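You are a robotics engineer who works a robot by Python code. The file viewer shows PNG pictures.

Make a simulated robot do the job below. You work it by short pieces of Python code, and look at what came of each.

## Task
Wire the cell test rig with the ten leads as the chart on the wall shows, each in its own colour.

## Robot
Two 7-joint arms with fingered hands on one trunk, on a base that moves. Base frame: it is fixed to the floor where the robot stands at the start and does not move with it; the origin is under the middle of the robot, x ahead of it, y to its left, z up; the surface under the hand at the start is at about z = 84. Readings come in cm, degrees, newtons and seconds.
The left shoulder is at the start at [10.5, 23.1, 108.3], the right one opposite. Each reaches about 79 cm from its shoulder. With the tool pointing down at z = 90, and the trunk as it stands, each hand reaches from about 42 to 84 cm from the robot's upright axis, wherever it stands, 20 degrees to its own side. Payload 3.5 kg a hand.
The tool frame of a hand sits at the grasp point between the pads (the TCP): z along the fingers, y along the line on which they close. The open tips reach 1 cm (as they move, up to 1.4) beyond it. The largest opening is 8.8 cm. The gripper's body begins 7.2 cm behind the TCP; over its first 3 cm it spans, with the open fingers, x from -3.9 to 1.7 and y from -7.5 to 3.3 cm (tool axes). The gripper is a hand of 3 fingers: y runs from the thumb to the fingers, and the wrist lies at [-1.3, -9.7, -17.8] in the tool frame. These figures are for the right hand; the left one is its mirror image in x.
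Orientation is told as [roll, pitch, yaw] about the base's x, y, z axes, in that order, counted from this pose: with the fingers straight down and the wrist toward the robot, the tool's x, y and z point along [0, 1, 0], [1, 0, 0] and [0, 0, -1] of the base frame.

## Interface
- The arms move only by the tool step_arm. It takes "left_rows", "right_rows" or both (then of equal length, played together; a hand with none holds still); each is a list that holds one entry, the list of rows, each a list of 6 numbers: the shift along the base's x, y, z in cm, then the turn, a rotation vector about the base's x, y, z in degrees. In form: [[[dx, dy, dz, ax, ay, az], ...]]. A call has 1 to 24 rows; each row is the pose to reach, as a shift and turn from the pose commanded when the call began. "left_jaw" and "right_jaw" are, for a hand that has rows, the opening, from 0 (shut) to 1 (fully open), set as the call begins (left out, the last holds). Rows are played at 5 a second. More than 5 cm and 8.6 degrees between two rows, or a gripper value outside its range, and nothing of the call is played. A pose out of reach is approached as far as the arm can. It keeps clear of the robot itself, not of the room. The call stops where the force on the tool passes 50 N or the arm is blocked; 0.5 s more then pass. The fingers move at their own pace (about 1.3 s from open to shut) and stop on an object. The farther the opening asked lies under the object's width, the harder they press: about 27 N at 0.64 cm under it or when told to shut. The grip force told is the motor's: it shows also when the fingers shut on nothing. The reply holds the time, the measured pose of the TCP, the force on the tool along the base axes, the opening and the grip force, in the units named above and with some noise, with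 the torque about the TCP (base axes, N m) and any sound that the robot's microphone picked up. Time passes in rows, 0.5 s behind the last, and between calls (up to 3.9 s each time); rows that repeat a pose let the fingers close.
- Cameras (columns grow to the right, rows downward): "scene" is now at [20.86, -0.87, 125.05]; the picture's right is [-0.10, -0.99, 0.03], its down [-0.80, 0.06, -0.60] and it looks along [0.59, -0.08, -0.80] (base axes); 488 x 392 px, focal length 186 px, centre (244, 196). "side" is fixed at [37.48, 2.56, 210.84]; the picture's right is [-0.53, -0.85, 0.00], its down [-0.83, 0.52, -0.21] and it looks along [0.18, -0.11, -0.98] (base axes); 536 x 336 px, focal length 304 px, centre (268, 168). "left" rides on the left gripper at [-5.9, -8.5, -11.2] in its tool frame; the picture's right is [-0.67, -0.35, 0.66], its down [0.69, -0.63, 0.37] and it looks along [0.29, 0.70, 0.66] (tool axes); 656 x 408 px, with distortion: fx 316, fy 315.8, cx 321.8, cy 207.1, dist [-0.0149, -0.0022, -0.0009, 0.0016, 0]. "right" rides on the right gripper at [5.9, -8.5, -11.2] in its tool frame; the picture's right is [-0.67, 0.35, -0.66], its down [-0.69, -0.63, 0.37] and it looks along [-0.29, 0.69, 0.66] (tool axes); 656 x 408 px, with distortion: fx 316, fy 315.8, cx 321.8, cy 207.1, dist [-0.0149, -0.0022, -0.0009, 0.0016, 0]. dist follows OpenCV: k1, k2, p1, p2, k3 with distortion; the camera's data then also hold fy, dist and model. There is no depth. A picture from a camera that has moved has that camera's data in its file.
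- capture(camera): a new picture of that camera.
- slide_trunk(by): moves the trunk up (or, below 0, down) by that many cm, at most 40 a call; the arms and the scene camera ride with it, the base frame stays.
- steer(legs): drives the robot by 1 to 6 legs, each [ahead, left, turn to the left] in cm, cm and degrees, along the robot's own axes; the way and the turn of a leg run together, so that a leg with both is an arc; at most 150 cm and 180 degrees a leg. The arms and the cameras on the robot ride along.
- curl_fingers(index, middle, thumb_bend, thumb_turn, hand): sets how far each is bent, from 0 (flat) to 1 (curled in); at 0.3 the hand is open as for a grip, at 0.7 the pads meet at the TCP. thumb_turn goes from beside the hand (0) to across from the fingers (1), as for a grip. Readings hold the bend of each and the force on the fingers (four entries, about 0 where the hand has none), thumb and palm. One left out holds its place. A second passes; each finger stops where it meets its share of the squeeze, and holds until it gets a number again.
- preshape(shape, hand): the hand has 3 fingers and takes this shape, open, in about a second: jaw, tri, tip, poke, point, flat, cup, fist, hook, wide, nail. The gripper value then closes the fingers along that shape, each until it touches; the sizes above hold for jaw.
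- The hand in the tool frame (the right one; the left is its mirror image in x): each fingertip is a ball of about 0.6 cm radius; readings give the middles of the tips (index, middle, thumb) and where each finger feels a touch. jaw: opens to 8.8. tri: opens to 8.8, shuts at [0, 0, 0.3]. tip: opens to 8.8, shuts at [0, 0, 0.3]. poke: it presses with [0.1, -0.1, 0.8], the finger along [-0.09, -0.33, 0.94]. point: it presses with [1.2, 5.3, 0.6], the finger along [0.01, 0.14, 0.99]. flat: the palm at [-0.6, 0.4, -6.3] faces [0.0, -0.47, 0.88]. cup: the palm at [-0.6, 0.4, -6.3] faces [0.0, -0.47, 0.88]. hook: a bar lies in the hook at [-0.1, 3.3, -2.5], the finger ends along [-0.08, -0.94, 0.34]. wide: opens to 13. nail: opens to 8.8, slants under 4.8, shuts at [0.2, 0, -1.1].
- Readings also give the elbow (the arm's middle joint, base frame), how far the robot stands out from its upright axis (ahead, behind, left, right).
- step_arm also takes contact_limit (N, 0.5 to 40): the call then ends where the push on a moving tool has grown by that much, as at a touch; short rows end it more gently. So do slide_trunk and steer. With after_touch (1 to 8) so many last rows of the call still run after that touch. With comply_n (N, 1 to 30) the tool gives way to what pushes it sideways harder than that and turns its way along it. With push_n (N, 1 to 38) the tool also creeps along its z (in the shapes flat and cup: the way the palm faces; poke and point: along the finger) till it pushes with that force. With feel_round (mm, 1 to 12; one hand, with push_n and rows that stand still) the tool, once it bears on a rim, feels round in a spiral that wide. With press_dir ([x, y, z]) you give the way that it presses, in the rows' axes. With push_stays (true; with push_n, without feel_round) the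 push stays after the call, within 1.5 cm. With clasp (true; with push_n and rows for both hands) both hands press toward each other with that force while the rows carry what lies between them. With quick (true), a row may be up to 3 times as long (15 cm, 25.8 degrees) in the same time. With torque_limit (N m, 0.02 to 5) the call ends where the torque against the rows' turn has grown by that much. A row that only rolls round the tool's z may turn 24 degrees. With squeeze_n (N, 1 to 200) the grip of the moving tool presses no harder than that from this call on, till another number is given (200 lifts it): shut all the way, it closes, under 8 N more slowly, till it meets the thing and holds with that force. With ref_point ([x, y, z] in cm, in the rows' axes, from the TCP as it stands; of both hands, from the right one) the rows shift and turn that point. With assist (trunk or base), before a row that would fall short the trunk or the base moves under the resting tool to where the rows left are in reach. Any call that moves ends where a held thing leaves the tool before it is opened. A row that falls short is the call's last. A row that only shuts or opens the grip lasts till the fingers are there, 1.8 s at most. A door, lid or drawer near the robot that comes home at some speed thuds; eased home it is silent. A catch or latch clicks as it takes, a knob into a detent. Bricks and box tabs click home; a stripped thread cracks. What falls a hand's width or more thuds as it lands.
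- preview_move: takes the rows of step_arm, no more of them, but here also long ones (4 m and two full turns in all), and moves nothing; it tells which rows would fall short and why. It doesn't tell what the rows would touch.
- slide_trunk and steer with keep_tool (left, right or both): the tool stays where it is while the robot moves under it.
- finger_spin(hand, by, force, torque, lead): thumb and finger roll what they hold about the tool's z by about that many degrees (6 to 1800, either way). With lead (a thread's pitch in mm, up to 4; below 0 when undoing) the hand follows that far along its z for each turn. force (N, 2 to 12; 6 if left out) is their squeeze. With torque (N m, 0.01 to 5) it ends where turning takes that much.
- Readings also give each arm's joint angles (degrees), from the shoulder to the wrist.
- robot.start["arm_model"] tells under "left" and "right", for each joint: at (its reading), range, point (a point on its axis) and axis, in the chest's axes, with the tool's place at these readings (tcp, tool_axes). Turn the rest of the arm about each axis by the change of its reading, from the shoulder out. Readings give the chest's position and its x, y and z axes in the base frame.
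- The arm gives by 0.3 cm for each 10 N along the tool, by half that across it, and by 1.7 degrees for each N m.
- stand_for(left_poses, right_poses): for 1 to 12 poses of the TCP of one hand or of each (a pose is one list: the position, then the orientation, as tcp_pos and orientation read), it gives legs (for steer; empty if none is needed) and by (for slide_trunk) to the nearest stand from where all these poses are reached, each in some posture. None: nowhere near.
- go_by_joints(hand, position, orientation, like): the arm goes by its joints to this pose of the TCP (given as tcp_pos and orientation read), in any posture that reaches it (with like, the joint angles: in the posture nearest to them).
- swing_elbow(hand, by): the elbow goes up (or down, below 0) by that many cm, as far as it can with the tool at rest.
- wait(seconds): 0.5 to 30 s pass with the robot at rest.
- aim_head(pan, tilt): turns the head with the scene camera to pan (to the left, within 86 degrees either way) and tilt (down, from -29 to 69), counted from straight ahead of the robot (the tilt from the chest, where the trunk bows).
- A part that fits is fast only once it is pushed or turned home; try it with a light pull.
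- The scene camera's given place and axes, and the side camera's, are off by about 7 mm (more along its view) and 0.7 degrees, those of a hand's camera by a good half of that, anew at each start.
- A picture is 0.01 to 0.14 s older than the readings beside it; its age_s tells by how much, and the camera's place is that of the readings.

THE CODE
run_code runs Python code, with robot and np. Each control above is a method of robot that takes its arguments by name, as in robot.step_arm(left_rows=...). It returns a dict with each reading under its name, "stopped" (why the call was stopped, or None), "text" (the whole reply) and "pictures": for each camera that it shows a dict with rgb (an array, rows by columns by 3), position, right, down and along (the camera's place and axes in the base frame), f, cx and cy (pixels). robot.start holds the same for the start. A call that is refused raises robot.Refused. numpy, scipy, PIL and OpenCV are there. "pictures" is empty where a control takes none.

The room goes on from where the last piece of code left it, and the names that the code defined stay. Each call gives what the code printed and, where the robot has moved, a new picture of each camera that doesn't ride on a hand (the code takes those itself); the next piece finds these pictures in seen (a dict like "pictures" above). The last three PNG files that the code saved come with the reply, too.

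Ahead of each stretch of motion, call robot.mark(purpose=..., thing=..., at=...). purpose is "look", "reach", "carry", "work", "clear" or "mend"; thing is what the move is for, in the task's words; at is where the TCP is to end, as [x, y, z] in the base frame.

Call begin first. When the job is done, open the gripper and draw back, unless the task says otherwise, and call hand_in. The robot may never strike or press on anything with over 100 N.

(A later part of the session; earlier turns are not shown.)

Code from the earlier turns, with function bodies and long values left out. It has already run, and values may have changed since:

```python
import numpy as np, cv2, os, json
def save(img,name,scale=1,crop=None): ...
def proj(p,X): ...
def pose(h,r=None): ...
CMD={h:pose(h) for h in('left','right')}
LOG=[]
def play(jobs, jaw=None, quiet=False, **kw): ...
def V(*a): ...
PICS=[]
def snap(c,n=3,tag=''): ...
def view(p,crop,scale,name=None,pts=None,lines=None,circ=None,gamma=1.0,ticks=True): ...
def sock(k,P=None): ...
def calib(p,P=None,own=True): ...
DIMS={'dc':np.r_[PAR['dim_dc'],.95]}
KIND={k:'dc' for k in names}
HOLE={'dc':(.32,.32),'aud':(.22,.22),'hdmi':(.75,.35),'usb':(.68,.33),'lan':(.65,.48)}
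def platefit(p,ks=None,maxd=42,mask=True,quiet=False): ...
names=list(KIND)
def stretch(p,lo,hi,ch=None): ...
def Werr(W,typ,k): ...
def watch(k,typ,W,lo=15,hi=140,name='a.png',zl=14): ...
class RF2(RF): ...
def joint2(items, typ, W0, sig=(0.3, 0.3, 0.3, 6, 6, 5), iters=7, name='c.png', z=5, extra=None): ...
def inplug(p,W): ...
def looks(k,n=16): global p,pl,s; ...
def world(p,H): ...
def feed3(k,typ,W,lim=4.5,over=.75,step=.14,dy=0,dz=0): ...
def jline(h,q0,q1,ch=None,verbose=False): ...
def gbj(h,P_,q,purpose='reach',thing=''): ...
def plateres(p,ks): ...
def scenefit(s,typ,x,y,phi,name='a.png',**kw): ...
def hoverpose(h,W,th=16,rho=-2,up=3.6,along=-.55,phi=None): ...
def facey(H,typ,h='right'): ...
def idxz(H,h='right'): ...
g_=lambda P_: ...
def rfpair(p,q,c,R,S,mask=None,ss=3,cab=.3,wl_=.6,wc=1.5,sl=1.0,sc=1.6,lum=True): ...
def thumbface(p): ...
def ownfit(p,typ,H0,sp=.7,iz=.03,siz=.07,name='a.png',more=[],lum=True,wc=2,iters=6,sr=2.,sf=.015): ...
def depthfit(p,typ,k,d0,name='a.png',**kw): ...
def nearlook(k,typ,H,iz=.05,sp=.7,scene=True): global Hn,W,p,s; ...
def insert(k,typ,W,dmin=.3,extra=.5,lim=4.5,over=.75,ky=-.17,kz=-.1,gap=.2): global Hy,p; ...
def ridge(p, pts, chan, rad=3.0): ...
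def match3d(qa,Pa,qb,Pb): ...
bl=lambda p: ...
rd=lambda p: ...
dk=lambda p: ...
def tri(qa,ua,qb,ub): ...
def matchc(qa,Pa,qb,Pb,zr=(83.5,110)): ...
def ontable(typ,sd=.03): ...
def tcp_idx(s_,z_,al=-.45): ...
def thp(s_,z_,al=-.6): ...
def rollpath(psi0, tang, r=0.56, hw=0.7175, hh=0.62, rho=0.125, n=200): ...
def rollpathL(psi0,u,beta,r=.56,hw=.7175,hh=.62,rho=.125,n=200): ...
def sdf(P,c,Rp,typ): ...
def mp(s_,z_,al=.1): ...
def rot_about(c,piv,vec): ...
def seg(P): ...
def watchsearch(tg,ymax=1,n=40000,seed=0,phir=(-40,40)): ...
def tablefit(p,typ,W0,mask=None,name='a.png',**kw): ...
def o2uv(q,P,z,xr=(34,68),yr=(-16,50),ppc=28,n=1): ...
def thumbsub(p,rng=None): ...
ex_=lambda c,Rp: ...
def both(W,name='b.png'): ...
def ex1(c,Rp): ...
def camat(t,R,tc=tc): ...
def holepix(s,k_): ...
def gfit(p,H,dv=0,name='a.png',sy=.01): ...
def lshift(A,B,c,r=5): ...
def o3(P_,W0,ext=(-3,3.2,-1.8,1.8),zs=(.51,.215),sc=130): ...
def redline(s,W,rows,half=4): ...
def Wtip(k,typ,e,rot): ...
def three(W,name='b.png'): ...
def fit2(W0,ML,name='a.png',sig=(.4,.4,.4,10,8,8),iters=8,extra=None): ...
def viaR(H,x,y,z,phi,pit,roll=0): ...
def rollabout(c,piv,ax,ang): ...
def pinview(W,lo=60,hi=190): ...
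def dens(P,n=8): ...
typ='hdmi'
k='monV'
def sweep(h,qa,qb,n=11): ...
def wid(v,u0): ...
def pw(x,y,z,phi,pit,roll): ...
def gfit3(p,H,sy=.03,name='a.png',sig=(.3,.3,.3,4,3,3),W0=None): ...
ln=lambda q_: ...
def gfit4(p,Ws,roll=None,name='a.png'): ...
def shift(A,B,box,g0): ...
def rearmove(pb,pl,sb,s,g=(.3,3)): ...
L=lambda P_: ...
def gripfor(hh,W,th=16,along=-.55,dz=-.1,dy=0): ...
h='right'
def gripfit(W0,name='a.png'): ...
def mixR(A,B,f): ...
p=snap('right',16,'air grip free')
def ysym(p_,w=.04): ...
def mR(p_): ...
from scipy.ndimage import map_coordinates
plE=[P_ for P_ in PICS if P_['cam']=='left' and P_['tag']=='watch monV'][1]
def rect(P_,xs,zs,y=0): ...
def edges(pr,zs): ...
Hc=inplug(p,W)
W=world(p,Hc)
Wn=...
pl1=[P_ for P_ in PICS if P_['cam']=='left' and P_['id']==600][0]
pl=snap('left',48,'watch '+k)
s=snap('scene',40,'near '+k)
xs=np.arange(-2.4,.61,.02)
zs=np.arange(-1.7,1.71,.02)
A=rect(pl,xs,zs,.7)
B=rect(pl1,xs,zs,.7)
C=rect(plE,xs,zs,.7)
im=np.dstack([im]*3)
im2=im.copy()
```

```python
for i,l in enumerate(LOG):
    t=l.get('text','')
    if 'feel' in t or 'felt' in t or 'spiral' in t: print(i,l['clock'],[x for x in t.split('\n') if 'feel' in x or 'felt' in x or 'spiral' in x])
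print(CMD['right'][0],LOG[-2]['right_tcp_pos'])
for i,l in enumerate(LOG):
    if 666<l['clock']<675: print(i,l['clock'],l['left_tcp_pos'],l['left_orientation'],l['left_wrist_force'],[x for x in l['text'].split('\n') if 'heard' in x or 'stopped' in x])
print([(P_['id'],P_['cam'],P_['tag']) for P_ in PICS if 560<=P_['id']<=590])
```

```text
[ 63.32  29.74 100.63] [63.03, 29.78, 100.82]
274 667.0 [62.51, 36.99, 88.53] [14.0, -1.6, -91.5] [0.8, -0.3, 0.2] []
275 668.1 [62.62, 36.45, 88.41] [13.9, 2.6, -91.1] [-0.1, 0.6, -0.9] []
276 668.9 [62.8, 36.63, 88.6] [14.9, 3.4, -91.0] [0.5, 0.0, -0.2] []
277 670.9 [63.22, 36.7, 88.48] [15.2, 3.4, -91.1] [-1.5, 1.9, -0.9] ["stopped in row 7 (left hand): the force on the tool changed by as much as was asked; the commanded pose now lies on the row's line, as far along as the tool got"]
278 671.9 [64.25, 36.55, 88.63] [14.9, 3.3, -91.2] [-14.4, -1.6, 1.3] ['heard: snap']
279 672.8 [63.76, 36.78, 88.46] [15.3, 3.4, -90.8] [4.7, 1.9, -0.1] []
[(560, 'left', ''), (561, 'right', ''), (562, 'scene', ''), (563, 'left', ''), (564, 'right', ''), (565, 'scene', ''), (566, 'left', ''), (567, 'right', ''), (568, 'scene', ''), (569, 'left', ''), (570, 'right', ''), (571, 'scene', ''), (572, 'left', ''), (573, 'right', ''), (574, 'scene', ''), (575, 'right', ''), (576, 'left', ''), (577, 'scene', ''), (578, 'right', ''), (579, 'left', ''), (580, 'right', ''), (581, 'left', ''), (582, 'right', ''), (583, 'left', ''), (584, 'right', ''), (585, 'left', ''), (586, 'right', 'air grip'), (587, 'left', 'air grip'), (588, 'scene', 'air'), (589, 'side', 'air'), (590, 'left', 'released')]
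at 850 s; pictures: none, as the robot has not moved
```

```python
ims=[]
for i in(572,573,575,578,580,581):
    P_=PICS[i]; ims.append(cv2.putText(stretch(P_,5,230)['rgb'].copy(),str(i),(10,30),0,1,(255,0,0),2))
save(np.vstack([np.hstack(ims[:3]),np.hstack(ims[3:])]),'a.png')
```

```text
at 850 s; pictures: a.png
```

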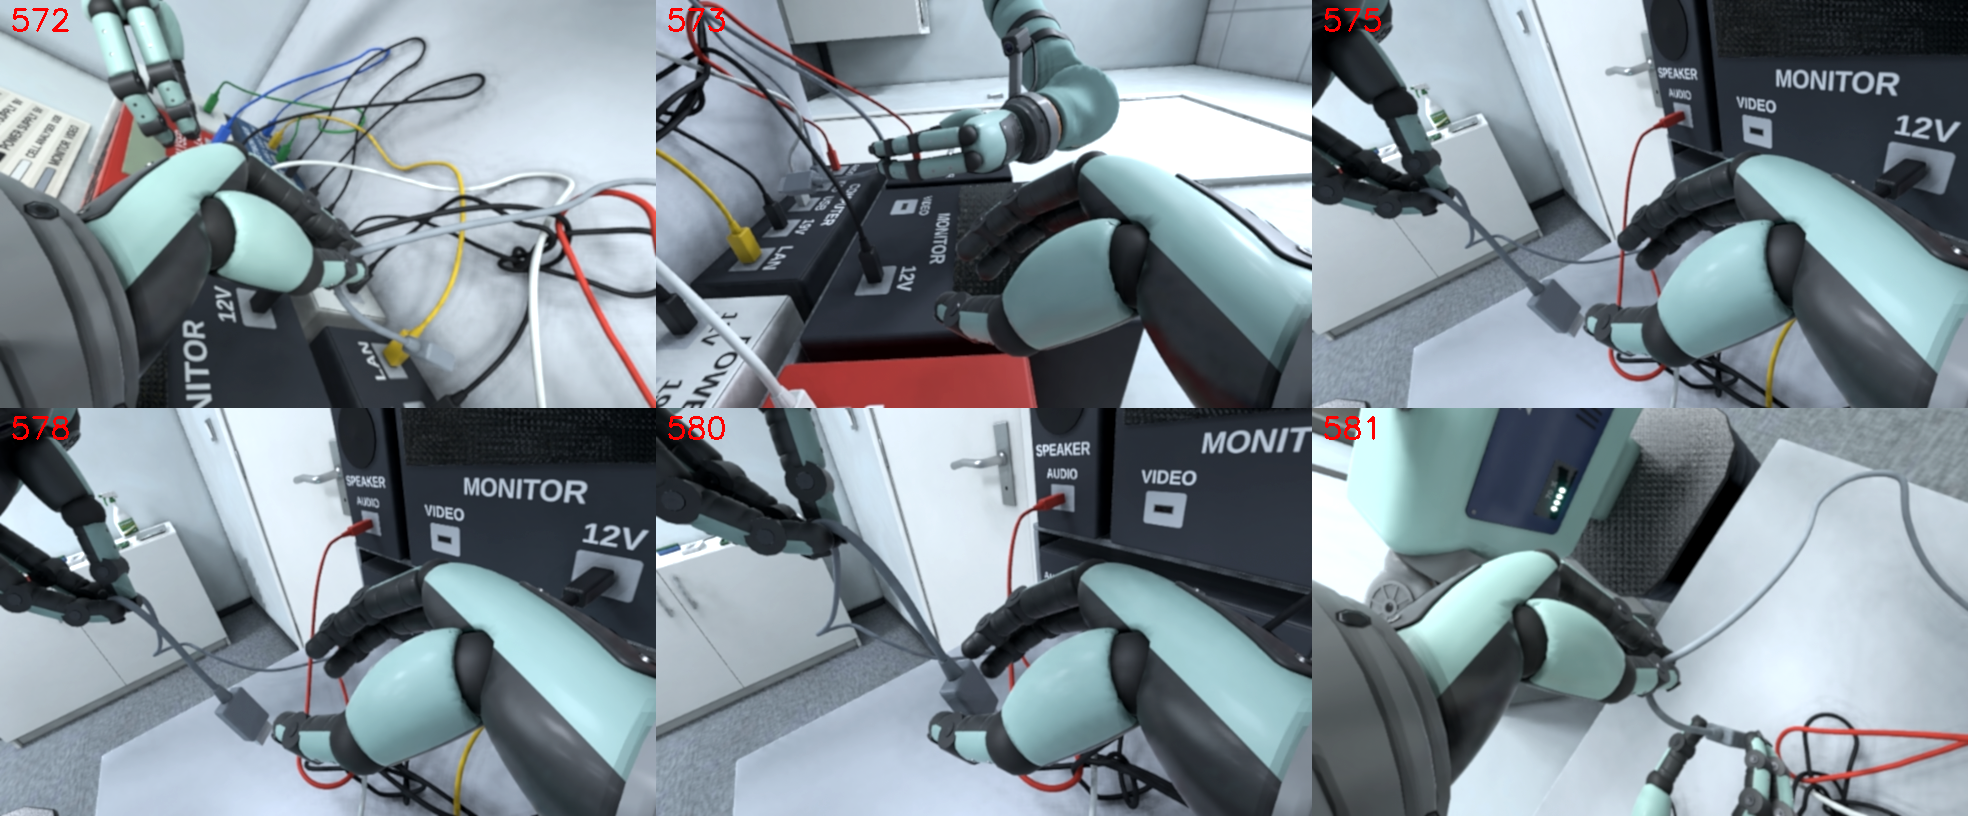

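```python
P_=PICS[578]; Q_=PICS[580]; R2_=[x for x in PICS if x['tag']=='air grip free'][-1]
save(np.hstack([view(stretch(P_,40,220),(235,295,285,345),14),view(stretch(R2_,20,220),(485,78,535,128),14)]),'a.png')
q2=calib(R2_); platefit(R2_,quiet=True); q2=calib(R2_)
ys=np.arange(1.8,-1.81,-.02); zs=np.arange(1.5,-1.51,-.02); X=np.array([[sock(k)+V(0,y,z) for y in ys] for z in zs]); uv=proj(q2,X.reshape(-1,3))
G=map_coordinates(R2_['rgb'].astype(float).mean(2),[uv[:,1],uv[:,0]],order=3).reshape(len(zs),len(ys))
print(np.round(edges(G[:,70:110].mean(1)[::-1],zs[::-1]),3)); pr=G[68:83].mean(0)[::-1]; g=np.gradient(pr); yy=ys[::-1]; m=abs(yy)<1.2
pk=lambda gg:(np.clip(gg-.5*gg.max(),0,None)*yy).sum()/np.clip(gg-.5*gg.max(),0,None).sum()
print(pk(np.where(m,-g,0)),pk(np.where(m,g,0)),HOLE[KIND[k]])
save(cv2.resize(np.clip(G*1.2,0,255).astype(np.uint8),None,fx=4,fy=4,interpolation=cv2.INTER_CUBIC)[...,None].repeat(3,2),'b.png')
```

```text
[-0.28  0.26 -0.01]
-0.6989477345368884 0.7941900353542826 (0.75, 0.35)
at 850 s; pictures: a.png, b.png
```

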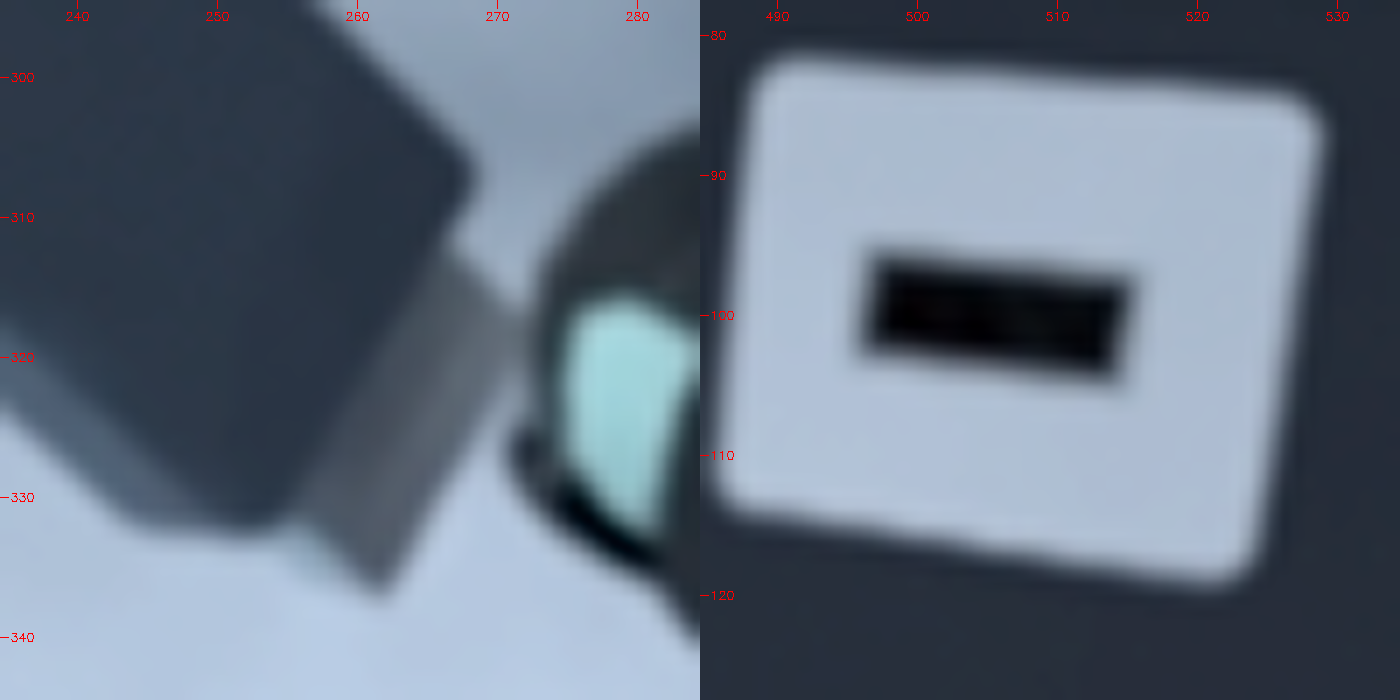

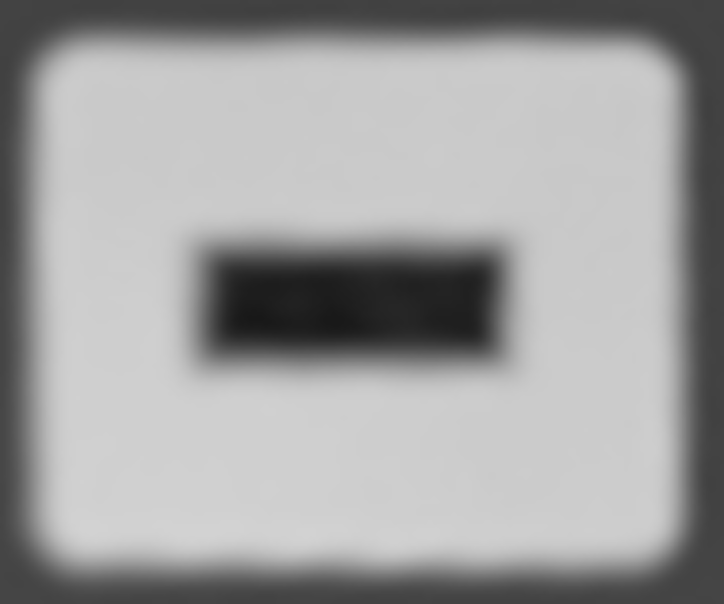

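```python
c=CMD[h]; p0=pose(h)[0]
robot.mark(purpose='work',thing='ease grey plug into MONITOR VIDEO',at=[round(float(x),1) for x in c[0]+V(.3,0,.15)])
try:
    r=play({h:[(c[0]+V(0,0,z),c[1]) for z in(.03,.06,.09,.12,.15,.17,.17,.17)]},push_n=3,press_dir=[1,0,0])
    print(pose(h)[0]-p0,[l for l in r['text'].split('\n') if 'push' in l or 'mean' in l or 'heard' in l])
except robot.Refused as e: print('refused',e)
def sidecheck():
    global p,pl,s,W
    looks(k,12); pl=snap('left',40,'watch '+k); platefit(pl,maxd=60,quiet=True); W=world(p,Hc); print(Werr(W,typ,k))
    xs=np.arange(-2.4,.61,.02); zs=np.arange(-1.7,1.71,.02); A=rect(pl,xs,zs,.7)
    im=cv2.resize((np.clip((A-25)/90,0,1)**.7*255).astype(np.uint8),None,fx=4,fy=4,interpolation=cv2.INTER_CUBIC); im=np.dstack([im]*3); im2=im.copy()
    for zz in(-.28,.28): x_=int(((zz+1.7)/.02+.5)*4); cv2.line(im,(x_,0),(x_,800),(255,0,0),1)
    for xx in(0,-.5,-1,-1.5): y_=int(((xx+2.4)/.02+.5)*4); cv2.line(im,(0,y_),(1900,y_),(0,255,0),1); cv2.putText(im,str(xx),(2,y_-3),0,.5,(0,255,0),1)
    save(np.hstack([im,im2]),'b.png')
    for x in(-.5,-.4,-.3,-.2): print(x,np.round(edges(A[np.argmin(abs(xs-x))],zs),2))
    holepix(s,k); watch(k,typ,W,25,150)
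    Wn=joint2([(p,mR(p),dict(sl=1.0,wl_=.3,wc=2))],typ,W,sig=(.15,.15,.15,6,6,6),name=None,iters=10,z=4,extra=ysym(p,.015)); print(Werr(Wn,typ,k)); inplug(p,Wn)
sidecheck()
```

```text
right tcp [63.35, 29.64, 100.71] [-13.9, -0.3, 90.7] F [-2.3, 0.2, -0.7] M [0.04, 0.06, 0.03] w 1.39 g 23.9 ff [15.9, 8.9, 0.1, 0.0, 23.1, 0.0]
   q [110.8, 49.4, -77.9, 71.1, -77.6, 70.9, 107.1] elbow [37.94, 1.04, 115.17] tips [[0.16, 1.29, 0.17], [-0.94, 1.27, 0.34], [-0.15, -1.27, 0.24]]
   stopped: None | clock: 851.4 | right joints allow a turn about the tool's z of: [30.0, -40.0]
[ 0.03 -0.1   0.08] ['left_mean force: [-0.16, -0.06, 0.23]', 'right_mean force: [-2.11, 0.43, -0.98]']
(array([ 0.23, -0.  ,  0.05]), array([1.05, 0.44, 0.36]))
-0.5 [-0.11  0.2   0.04]
-0.4 [-0.22  0.19 -0.01]
-0.3 [-0.22  0.18 -0.02]
-0.2 [-0.23  0.19 -0.02]
monV [276.03 159.64] rows from 157 cols from 270
[[ 59  79  80  81  84  84  84  82  83  85  82  82  65]
 [ 45  79  76  73  76  77  77  77  76  77  77  78  62]
 [ 39  79  76  62  62  60  55  54  55  61  71  78  56]
 [ 33  52  69  59  76  78  77  77  76  75  72  71  49]
 [ 31  34  32  51  81  80  81  81  82  80  72  73  51]
 [ 33  28  22  46  82  82  84  83  84  81  72  56  44]
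 [ 37  29  26  52  83  81  85  83  80  81  72  44  41]
 [ 48  42  29  52  95  89  87  88  89  90  86  50  39]
 [ 68  45  41  94 139 123 108 107 109 118 114  59  37]
 [126  67  44  98 124 118 123 119  90 105 103  53  46]
 [ 84  72  53 104 121 110 121 128  87 101  98  62  59]
 [ 46  47  43  64  68  68 102 126  86  65  60  37  33]
 [ 43  44  42  42  39  41  82 128  72  30  31  30  31]
 [ 51  50  49  48  44  40  67 132  85  38  35  37  36]]
(array([ 0.23, -0.  ,  0.05]), array([1.05, 0.44, 0.36]))
change [ 0.07  0.1  -0.12  0.76  2.9   0.7 ] +- [0.01 0.01 0.01 0.26 0.23 0.2 ] tip sd [0.01 0.01] rms [5.5]
(array([ 0.29,  0.13, -0.19]), array([1.8 , 3.35, 1.08]))
tips in plug [[-0.84, 1.31, -0.21], [0.26, 1.28, -0.05], [-0.54, -1.26, -0.12]]
at 851 s; pictures: scene, side, b.png, a.png
```

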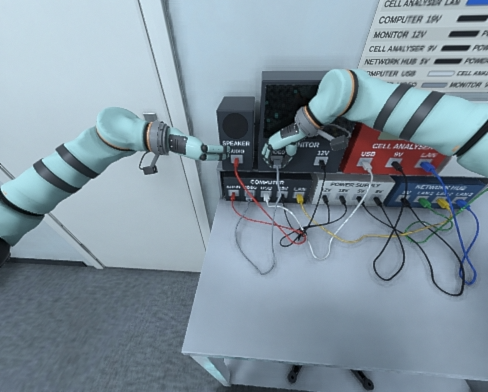

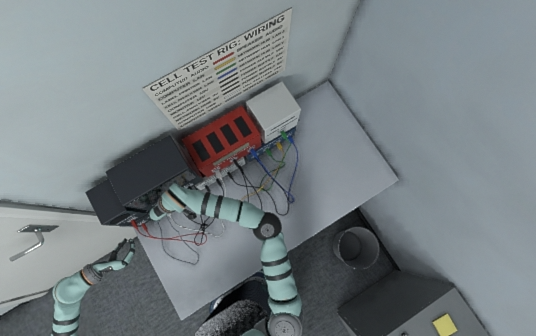

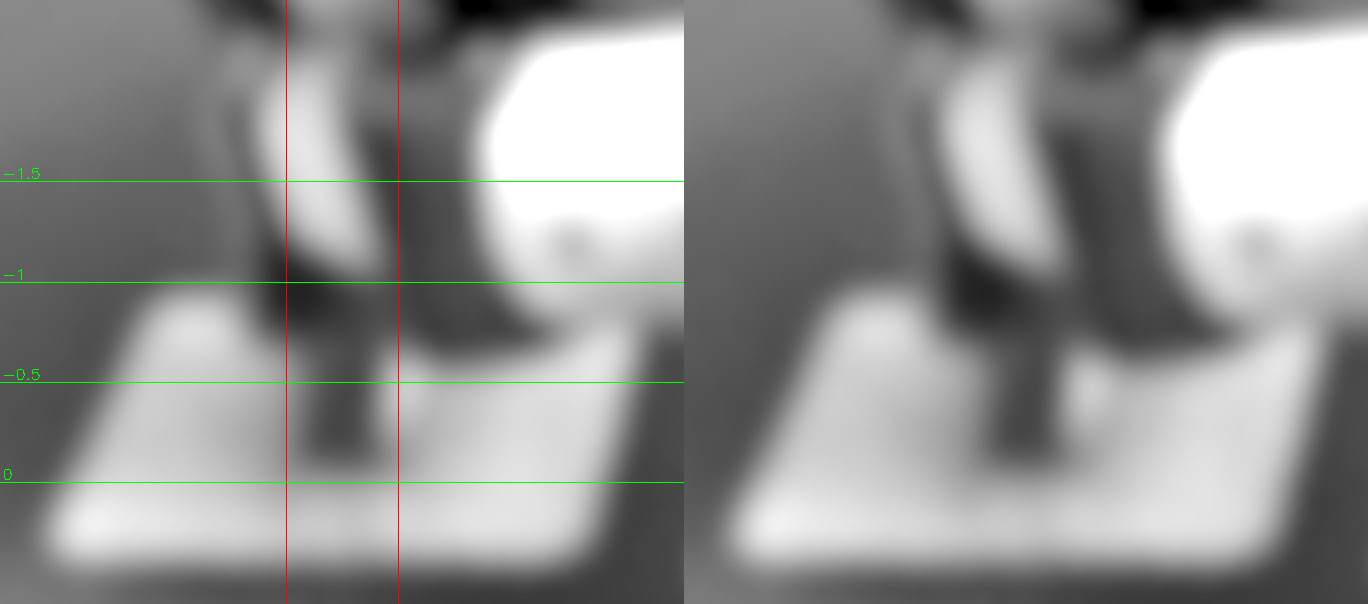

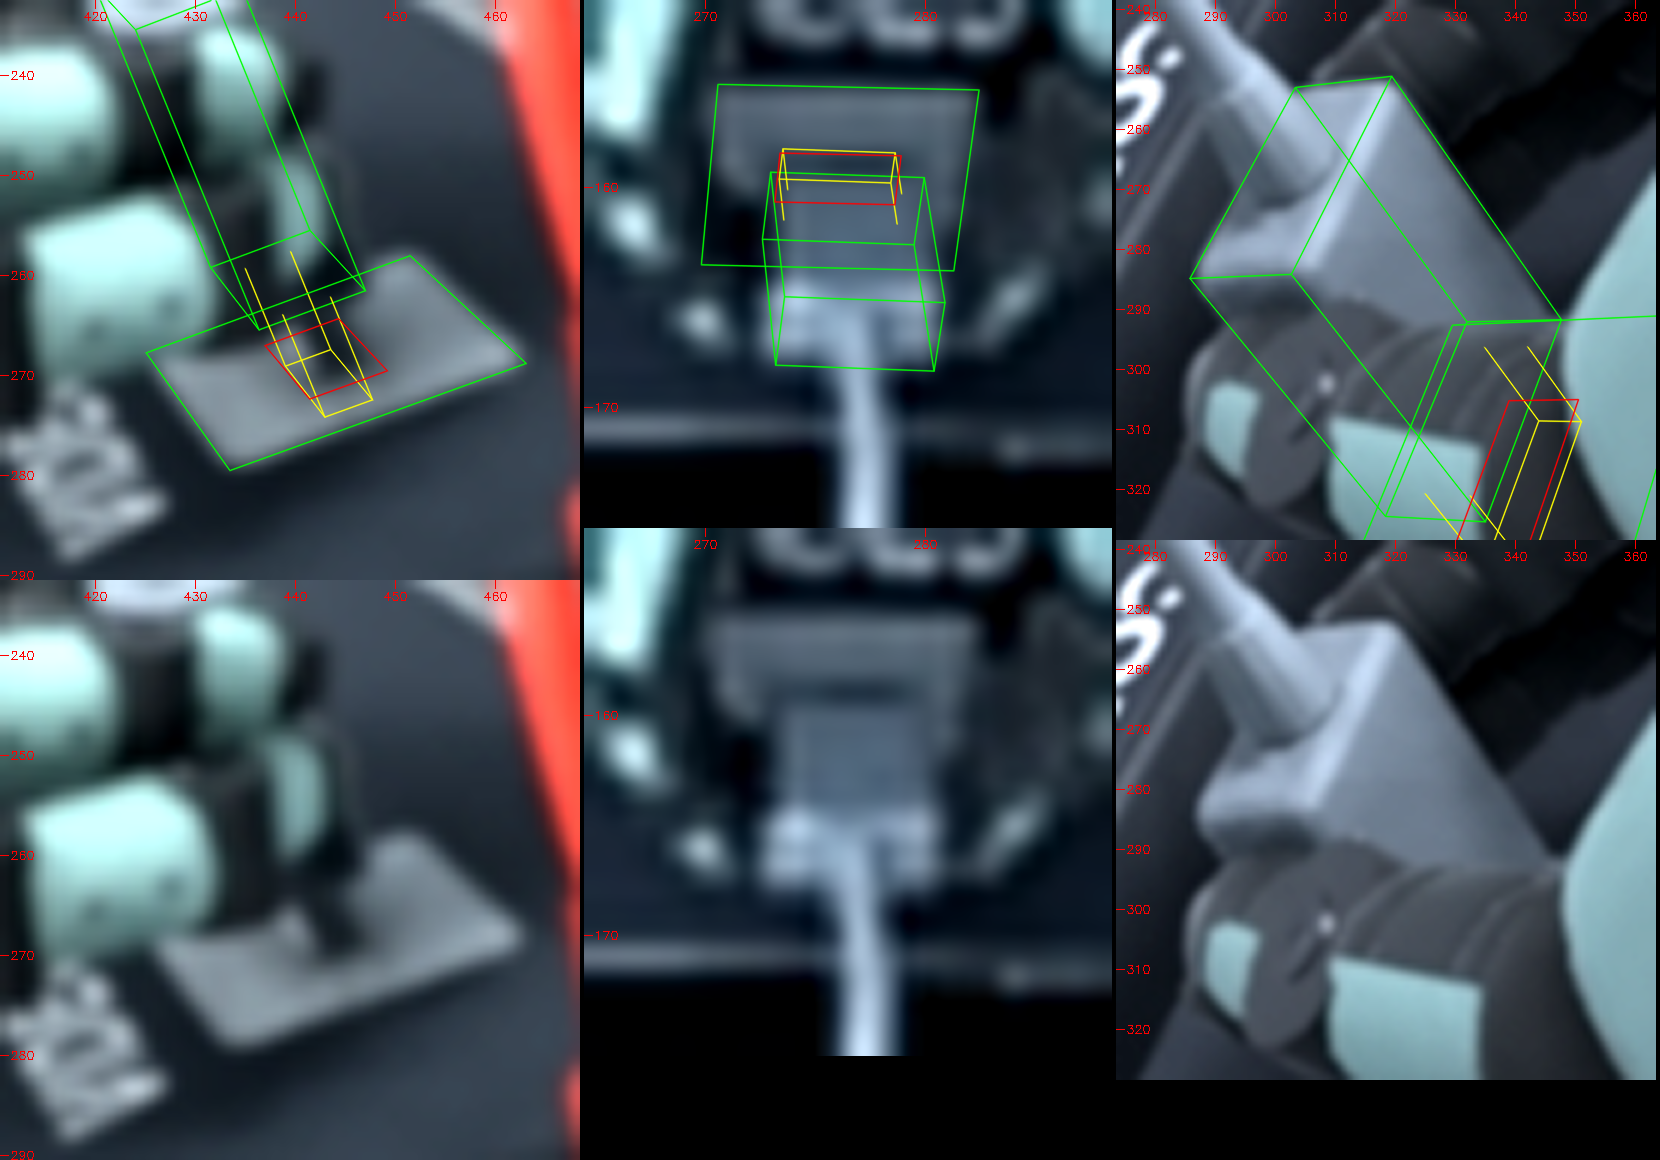

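```python
for i,l in enumerate(LOG):
    if 'heard: snap' in l.get('text','') or 'heard: click' in l.get('text',''):
        hh=max(('left','right'),key=lambda a:abs(l[a+'_wrist_force'][0])+abs(LOG[i+1][a+'_wrist_force'][0]))
        tp_=np.array(l[hh+'_tcp_pos']); kk=min(names,key=lambda n_:np.linalg.norm((sock(n_)-tp_)[1:]))
        print(kk,KIND[kk],DIMS.get(KIND[kk],[0]*4)[3],hh[0],' | '.join('%.2f F%s'%(LOG[j][hh+'_tcp_pos'][0]-sock(kk)[0],LOG[j][hh+'_wrist_force']) for j in range(i-2,i+2)))
```

```text
p5 dc 0.98 r -2.48 F[-1.8, 1.7, 1.2] | -2.28 F[-10.0, -0.7, 1.6] | -1.67 F[-15.7, -2.2, 2.5] | -1.99 F[2.7, -3.4, -1.9]
h5 dc 0.98 r -0.93 F[-9.5, -0.6, -0.7] | -1.32 F[-3.1, -1.6, 0.7] | -0.54 F[-14.8, -1.4, 0.6] | -0.97 F[2.0, -1.8, -2.3]
c19 dc 0.98 r -1.98 F[-1.9, 1.2, -0.3] | -1.23 F[-16.1, 2.2, 1.2] | -0.67 F[-21.3, 1.7, 0.8] | -1.08 F[5.7, 3.6, -0.5]
p19 dc 0.98 r -3.48 F[0.1, 0.8, 0.4] | -2.33 F[-0.9, 2.4, 0.6] | -1.59 F[-8.7, -0.6, 0.5] | -1.78 F[5.2, -2.7, -0.6]
cU usb 0.88 l -2.60 F[-7.7, -1.9, 0.9] | -2.29 F[-12.3, -0.4, 2.2] | -1.75 F[-16.9, 1.7, 5.7] | -1.99 F[5.0, 2.7, 5.8]
anU usb 0.88 r -3.04 F[-0.4, 1.1, 1.2] | -2.63 F[-11.9, 2.7, 3.1] | -1.98 F[-14.3, 5.6, 8.2] | -2.12 F[3.3, 3.7, 5.6]
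h2 lan 1.1385856463547466 r -3.63 F[0.2, 0.8, 0.1] | -2.98 F[-2.7, 1.5, 0.2] | -2.16 F[-12.1, 2.7, -0.1] | -2.36 F[2.3, 2.1, 0.5]
cL lan 1.1385856463547466 r -3.41 F[-0.5, 0.7, -0.3] | -2.65 F[-2.9, -0.6, 0.2] | -2.30 F[-10.1, 2.3, 1.1] | -2.31 F[1.9, 0.9, 0.8]
h1 lan 1.1385856463547466 r -2.91 F[0.3, 0.2, -0.2] | -2.21 F[-12.6, 2.4, 1.6] | -1.64 F[-14.7, 0.7, 4.6] | -1.91 F[-1.5, 0.8, 3.8]
prL lan 1.1385856463547466 r -3.38 F[-1.6, 0.5, -1.3] | -2.86 F[0.2, 1.5, -1.1] | -1.84 F[-11.0, 3.6, 2.6] | -2.06 F[7.2, 0.2, 0.6]
p9 dc 0.98 r -2.99 F[3.6, 0.7, 0.0] | -2.25 F[-11.9, 2.9, 3.3] | -1.69 F[-20.8, 3.1, 4.6] | -2.13 F[-1.4, 1.7, 1.1]
an9 dc 0.98 r -3.21 F[-0.5, -0.1, -0.1] | -2.81 F[-2.0, 0.1, -0.1] | -1.89 F[-14.2, 3.6, 1.6] | -2.07 F[5.8, 0.1, 1.9]
h3 lan 1.1385856463547466 r -3.64 F[-0.1, 0.0, -0.6] | -2.80 F[0.6, -0.4, -0.4] | -1.97 F[-8.3, 2.3, 2.0] | -2.21 F[9.1, -2.7, 1.6]
anL lan 1.1385856463547466 r -3.59 F[-0.7, -0.1, -0.2] | -3.10 F[1.3, 0.3, 0.0] | -2.02 F[-9.4, 2.7, 1.8] | -2.42 F[4.9, 1.0, 0.6]
p12 dc 0.98 l -3.29 F[-0.7, 0.3, -0.2] | -2.82 F[-1.9, 0.1, -1.3] | -1.73 F[-17.4, -1.5, 1.4] | -2.01 F[6.7, -0.6, -0.6]
mon12 dc 0.98 l -3.17 F[0.7, 0.0, -0.6] | -2.79 F[-3.2, -1.3, 0.0] | -1.84 F[-15.9, -3.1, 0.9] | -1.90 F[3.9, -1.8, 1.5]
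cV hdmi 1.0 l -3.46 F[0.5, 0.0, -0.2] | -3.04 F[-1.5, 1.9, -0.9] | -2.01 F[-14.4, -1.6, 1.3] | -2.50 F[4.7, 1.9, -0.1]
cA aud 1.4 r -3.59 F[0.3, -1.0, -0.5] | -3.02 F[0.1, 0.2, -0.3] | -1.89 F[-9.9, 3.3, 2.2] | -2.15 F[6.9, 0.6, 0.1]
spk aud 1.4 r -2.81 F[-0.6, 0.6, -0.4] | -2.10 F[-11.5, 3.0, 4.5] | -1.74 F[-13.3, 1.7, 1.2] | -2.01 F[7.3, 1.0, 3.5]
at 851 s; pictures: none, as the robot has not moved
```

```python
c=CMD[h]; p0=pose(h)[0]
robot.mark(purpose='work',thing='push grey plug into MONITOR VIDEO',at=[round(float(x),1) for x in c[0]+V(.7,0,-.1)])
r=play({h:[(c[0]+V(x,-.08*x,-.05-.08*x),c[1]) for x in(.15,.3,.45,.6,.75)]},contact_limit=9)
print(pose(h)[0]-p0,[l for l in r['text'].split('\n') if 'mean' in l or 'heard' in l]); sidecheck()
```

```text
right tcp [63.56, 29.76, 100.84] [-13.9, -0.3, 90.6] F [-6.3, 2.4, -1.4] M [0.0, 0.03, 0.02] w 1.38 g 24.1 ff [16.5, 8.4, 0.0, 0.0, 22.4, 0.1]
   q [110.8, 48.7, -77.9, 69.4, -77.4, 71.5, 105.9] elbow [38.52, 1.75, 115.37] tips [[0.16, 1.29, 0.17], [-0.94, 1.27, 0.34], [-0.12, -1.27, 0.2]]
   stopped: stopped in row 5 (right hand): the force on the tool changed by as much as was asked; the commanded pose now lies on the row's line, as far along as the tool got | clock: 853.1 | right joints allow a turn about the tool's z of: [30.0, -40.0] | stopped in row 5 (right hand): the force on the tool changed by as much as was asked; the commanded pose now lies on the row's line, as far along as the tool got
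[0.21 0.12 0.13] []
(array([0.55, 0.01, 0.13]), array([1.05, 0.45, 0.36]))
-0.5 [-0.47  0.42 -0.03]
-0.4 [-0.09  0.17  0.04]
-0.3 [0.27 0.17 0.22]
-0.2 [-0.09  0.17  0.04]
monV [276.12 159.63] rows from 157 cols from 270
[[ 47  65  73  75  75  74  73  75  77  77  79  78  70]
 [ 55  66  67  70  69  69  68  69  70  72  72  73  64]
 [ 47  62  65  70  71  70  64  64  62  67  67  69  61]
 [ 36  39  40  65  74  72  71  71  72  74  68  70  52]
 [ 35  29  20  49  75  76  78  77  79  80  67  56  43]
 [ 41  32  28  60  79  77  80  79  77  78  65  42  40]
 [ 47  40  28  54  86  86  85  84  84  83  70  42  40]
 [ 60  40  39  93 127 121 116 111 110 107 100  50  44]
 [107  54  43 101 118 108 109 106  98 112 111  53  50]
 [ 89  67  50 101 112 108 118 109  85 109 112  55  53]
 [ 49  48  51  86 101  99 126 125  91 108  91  44  49]
 [ 42  43  43  46  48  52  99 125  63  46  42  34  38]
 [ 43  43  43  40  37  35  77 132  64  28  36  37  38]
 [ 49  48  49  47  44  44  74 136  75  39  42  41  40]]
(array([0.55, 0.01, 0.13]), array([1.05, 0.45, 0.36]))
change [-0.01  0.09 -0.15  1.08  3.85  0.6 ] +- [0.01 0.01 0.01 0.25 0.21 0.18] tip sd [0.01 0.01] rms [6.1]
(array([ 0.53,  0.13, -0.18]), array([2.12, 4.3 , 1.  ]))
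tips in plug [[-0.75, 1.31, -0.2], [0.35, 1.28, -0.02], [-0.49, -1.25, -0.06]]
at 853 s; pictures: scene, side, b.png, a.png
```

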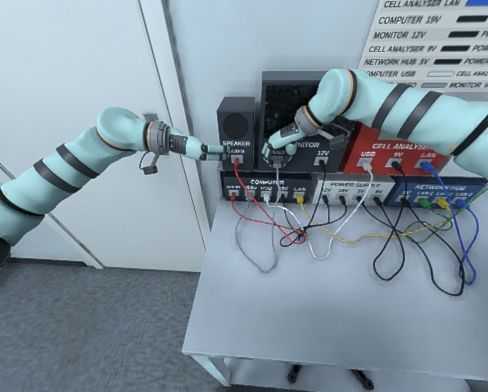

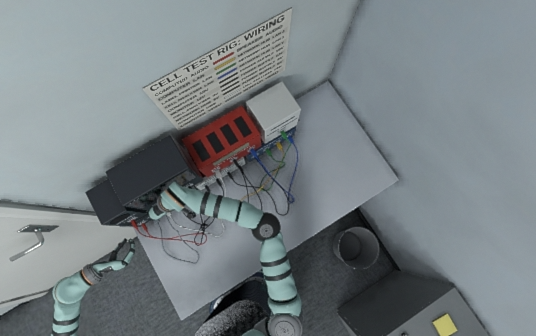

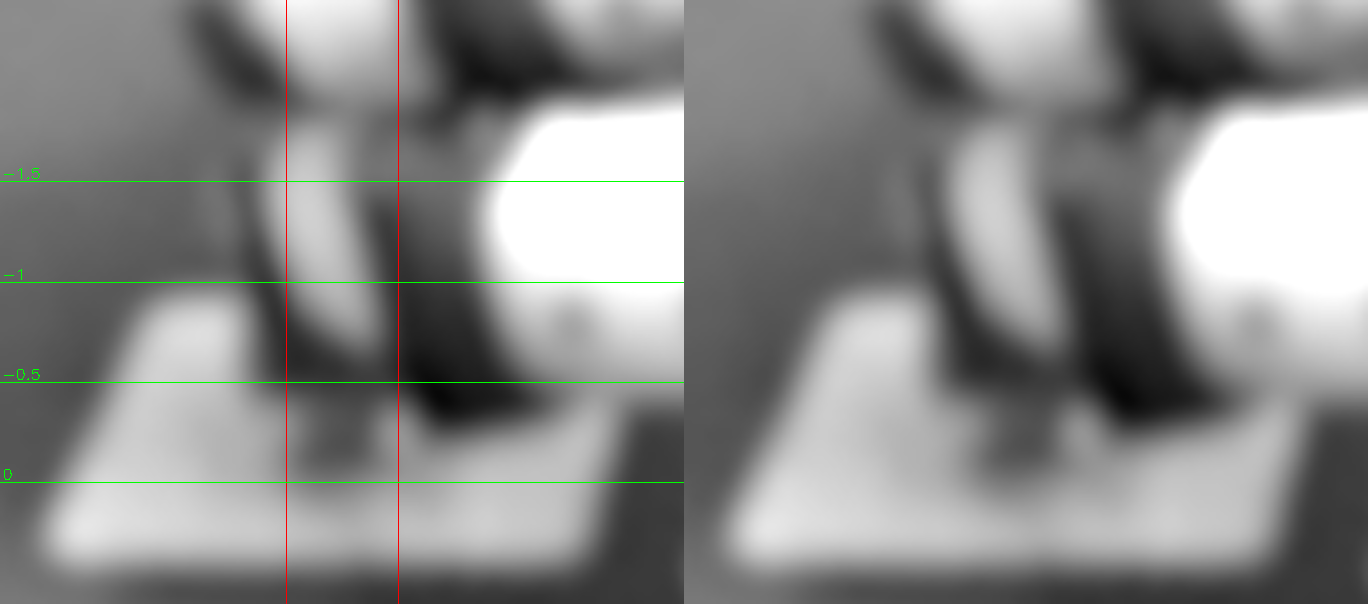

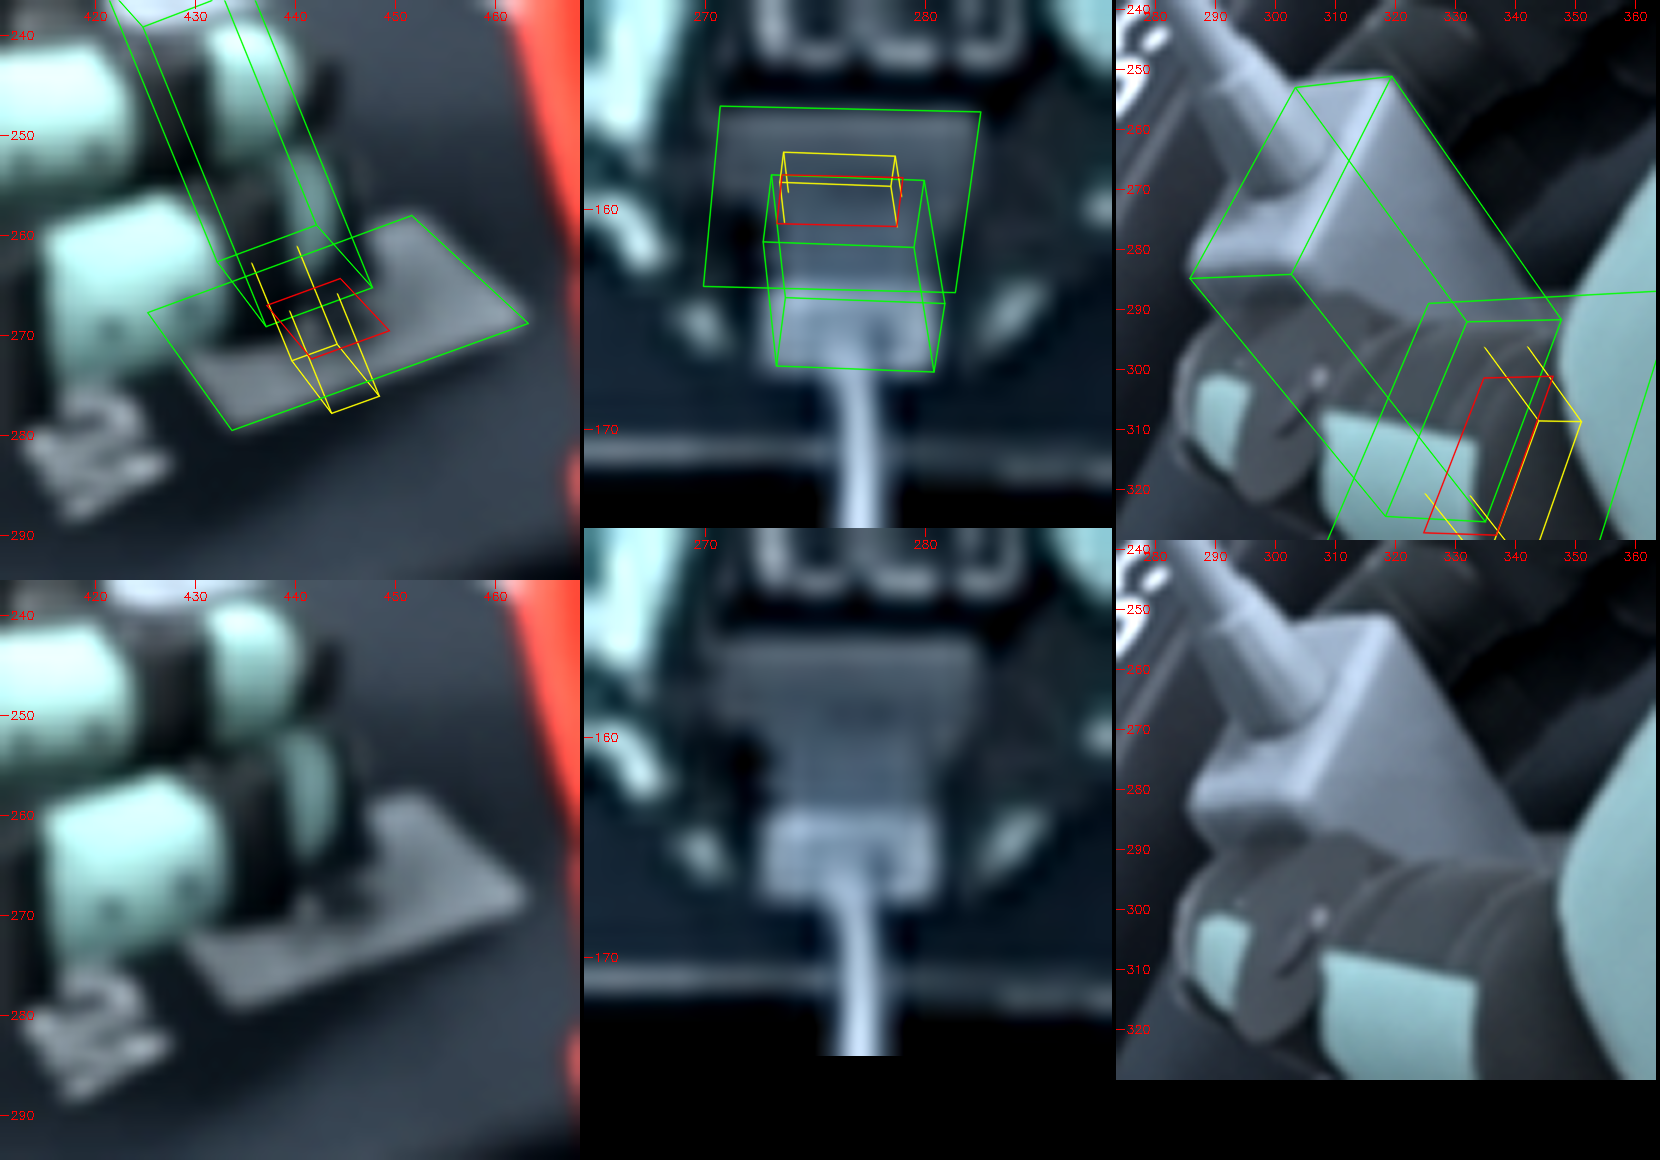

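```python
c=CMD[h]; p0=pose(h)[0]
robot.mark(purpose='work',thing='push grey plug home in MONITOR VIDEO',at=[round(float(x),1) for x in c[0]+V(.5,0,-.1)])
r=play({h:[(c[0]+V(x,-.05*x,-.08-.12*x),c[1]) for x in(.3,.6,.9)]})
print(pose(h)[0]-p0,[l for l in r['text'].split('\n') if 'mean' in l or 'heard' in l]); sidecheck()
```

```text
right tcp [64.23, 29.78, 100.66] [-13.7, -0.4, 90.8] F [-14.4, 1.3, 0.5] M [0.0, 0.02, 0.08] w 1.39 g 24.3 ff [16.6, 8.5, 0.0, 0.0, 23.2, 0.0]
   q [110.6, 47.1, -78.0, 66.2, -77.0, 72.7, 103.6] elbow [38.74, 1.99, 114.77] tips [[0.16, 1.29, 0.17], [-0.94, 1.27, 0.34], [-0.12, -1.27, 0.2]]
   stopped: None | clock: 854.1 | right joints allow a turn about the tool's z of: [30.0, -30.0] | heard: snap
[ 0.67  0.02 -0.18] ['heard: snap']
(array([1.07, 0.03, 0.02]), array([1.07, 0.62, 0.49]))
-0.5 [-0.24 -0.03 -0.13]
-0.4 [-0.23 -0.07 -0.15]
-0.3 [-0.26 -0.1  -0.18]
-0.2 [-0.39 -0.12 -0.26]
monV [275.88 159.7 ] rows from 157 cols from 270
[[ 43  68  69  67  66  64  63  67  70  70  75  76  55]
 [ 57  66  61  67  67  66  64  65  68  70  72  75  52]
 [ 39  44  58  75  73  72  74  75  76  72  68  72  52]
 [ 34  26  31  70  75  76  78  79  80  77  67  58  50]
 [ 36  19  31  83  81  81  84  83  82  83  64  46  47]
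 [ 43  25  36  84  82  85  87  82  84  83  50  43  45]
 [ 50  37  38  85  91  90  91  91  92  92  62  45  44]
 [ 72  38  55 125 126 124 124 120 121 123  88  47  51]
 [116  59  59 131 115 115 138 113 100 109  75  47  63]
 [ 82  64  62 129 113 112 143 109  95 105  57  50  59]
 [ 43  39  39  66  61  83 141 110  72  79  37  28  34]
 [ 41  41  40  39  33  60 130 104  45  38  35  37  37]
 [ 42  42  42  40  35  49 111 114  49  31  36  38  38]
 [ 47  46  44  48  45  52 104 126  59  37  39  39  39]]
(array([1.07, 0.03, 0.02]), array([1.07, 0.62, 0.49]))
change [ 0.13  0.07 -0.1  -1.98 -1.74 -3.64] +- [0.01 0.01 0.01 0.38 0.36 0.33] tip sd [0.02 0.02] rms [5.1]
(array([ 1.19, -0.05, -0.01]), array([-0.92, -1.1 , -3.15]))
tips in plug [[-1.0, 1.27, -0.1], [0.11, 1.33, -0.02], [-0.54, -1.26, -0.12]]
at 854 s; pictures: scene, side, b.png, a.png
```

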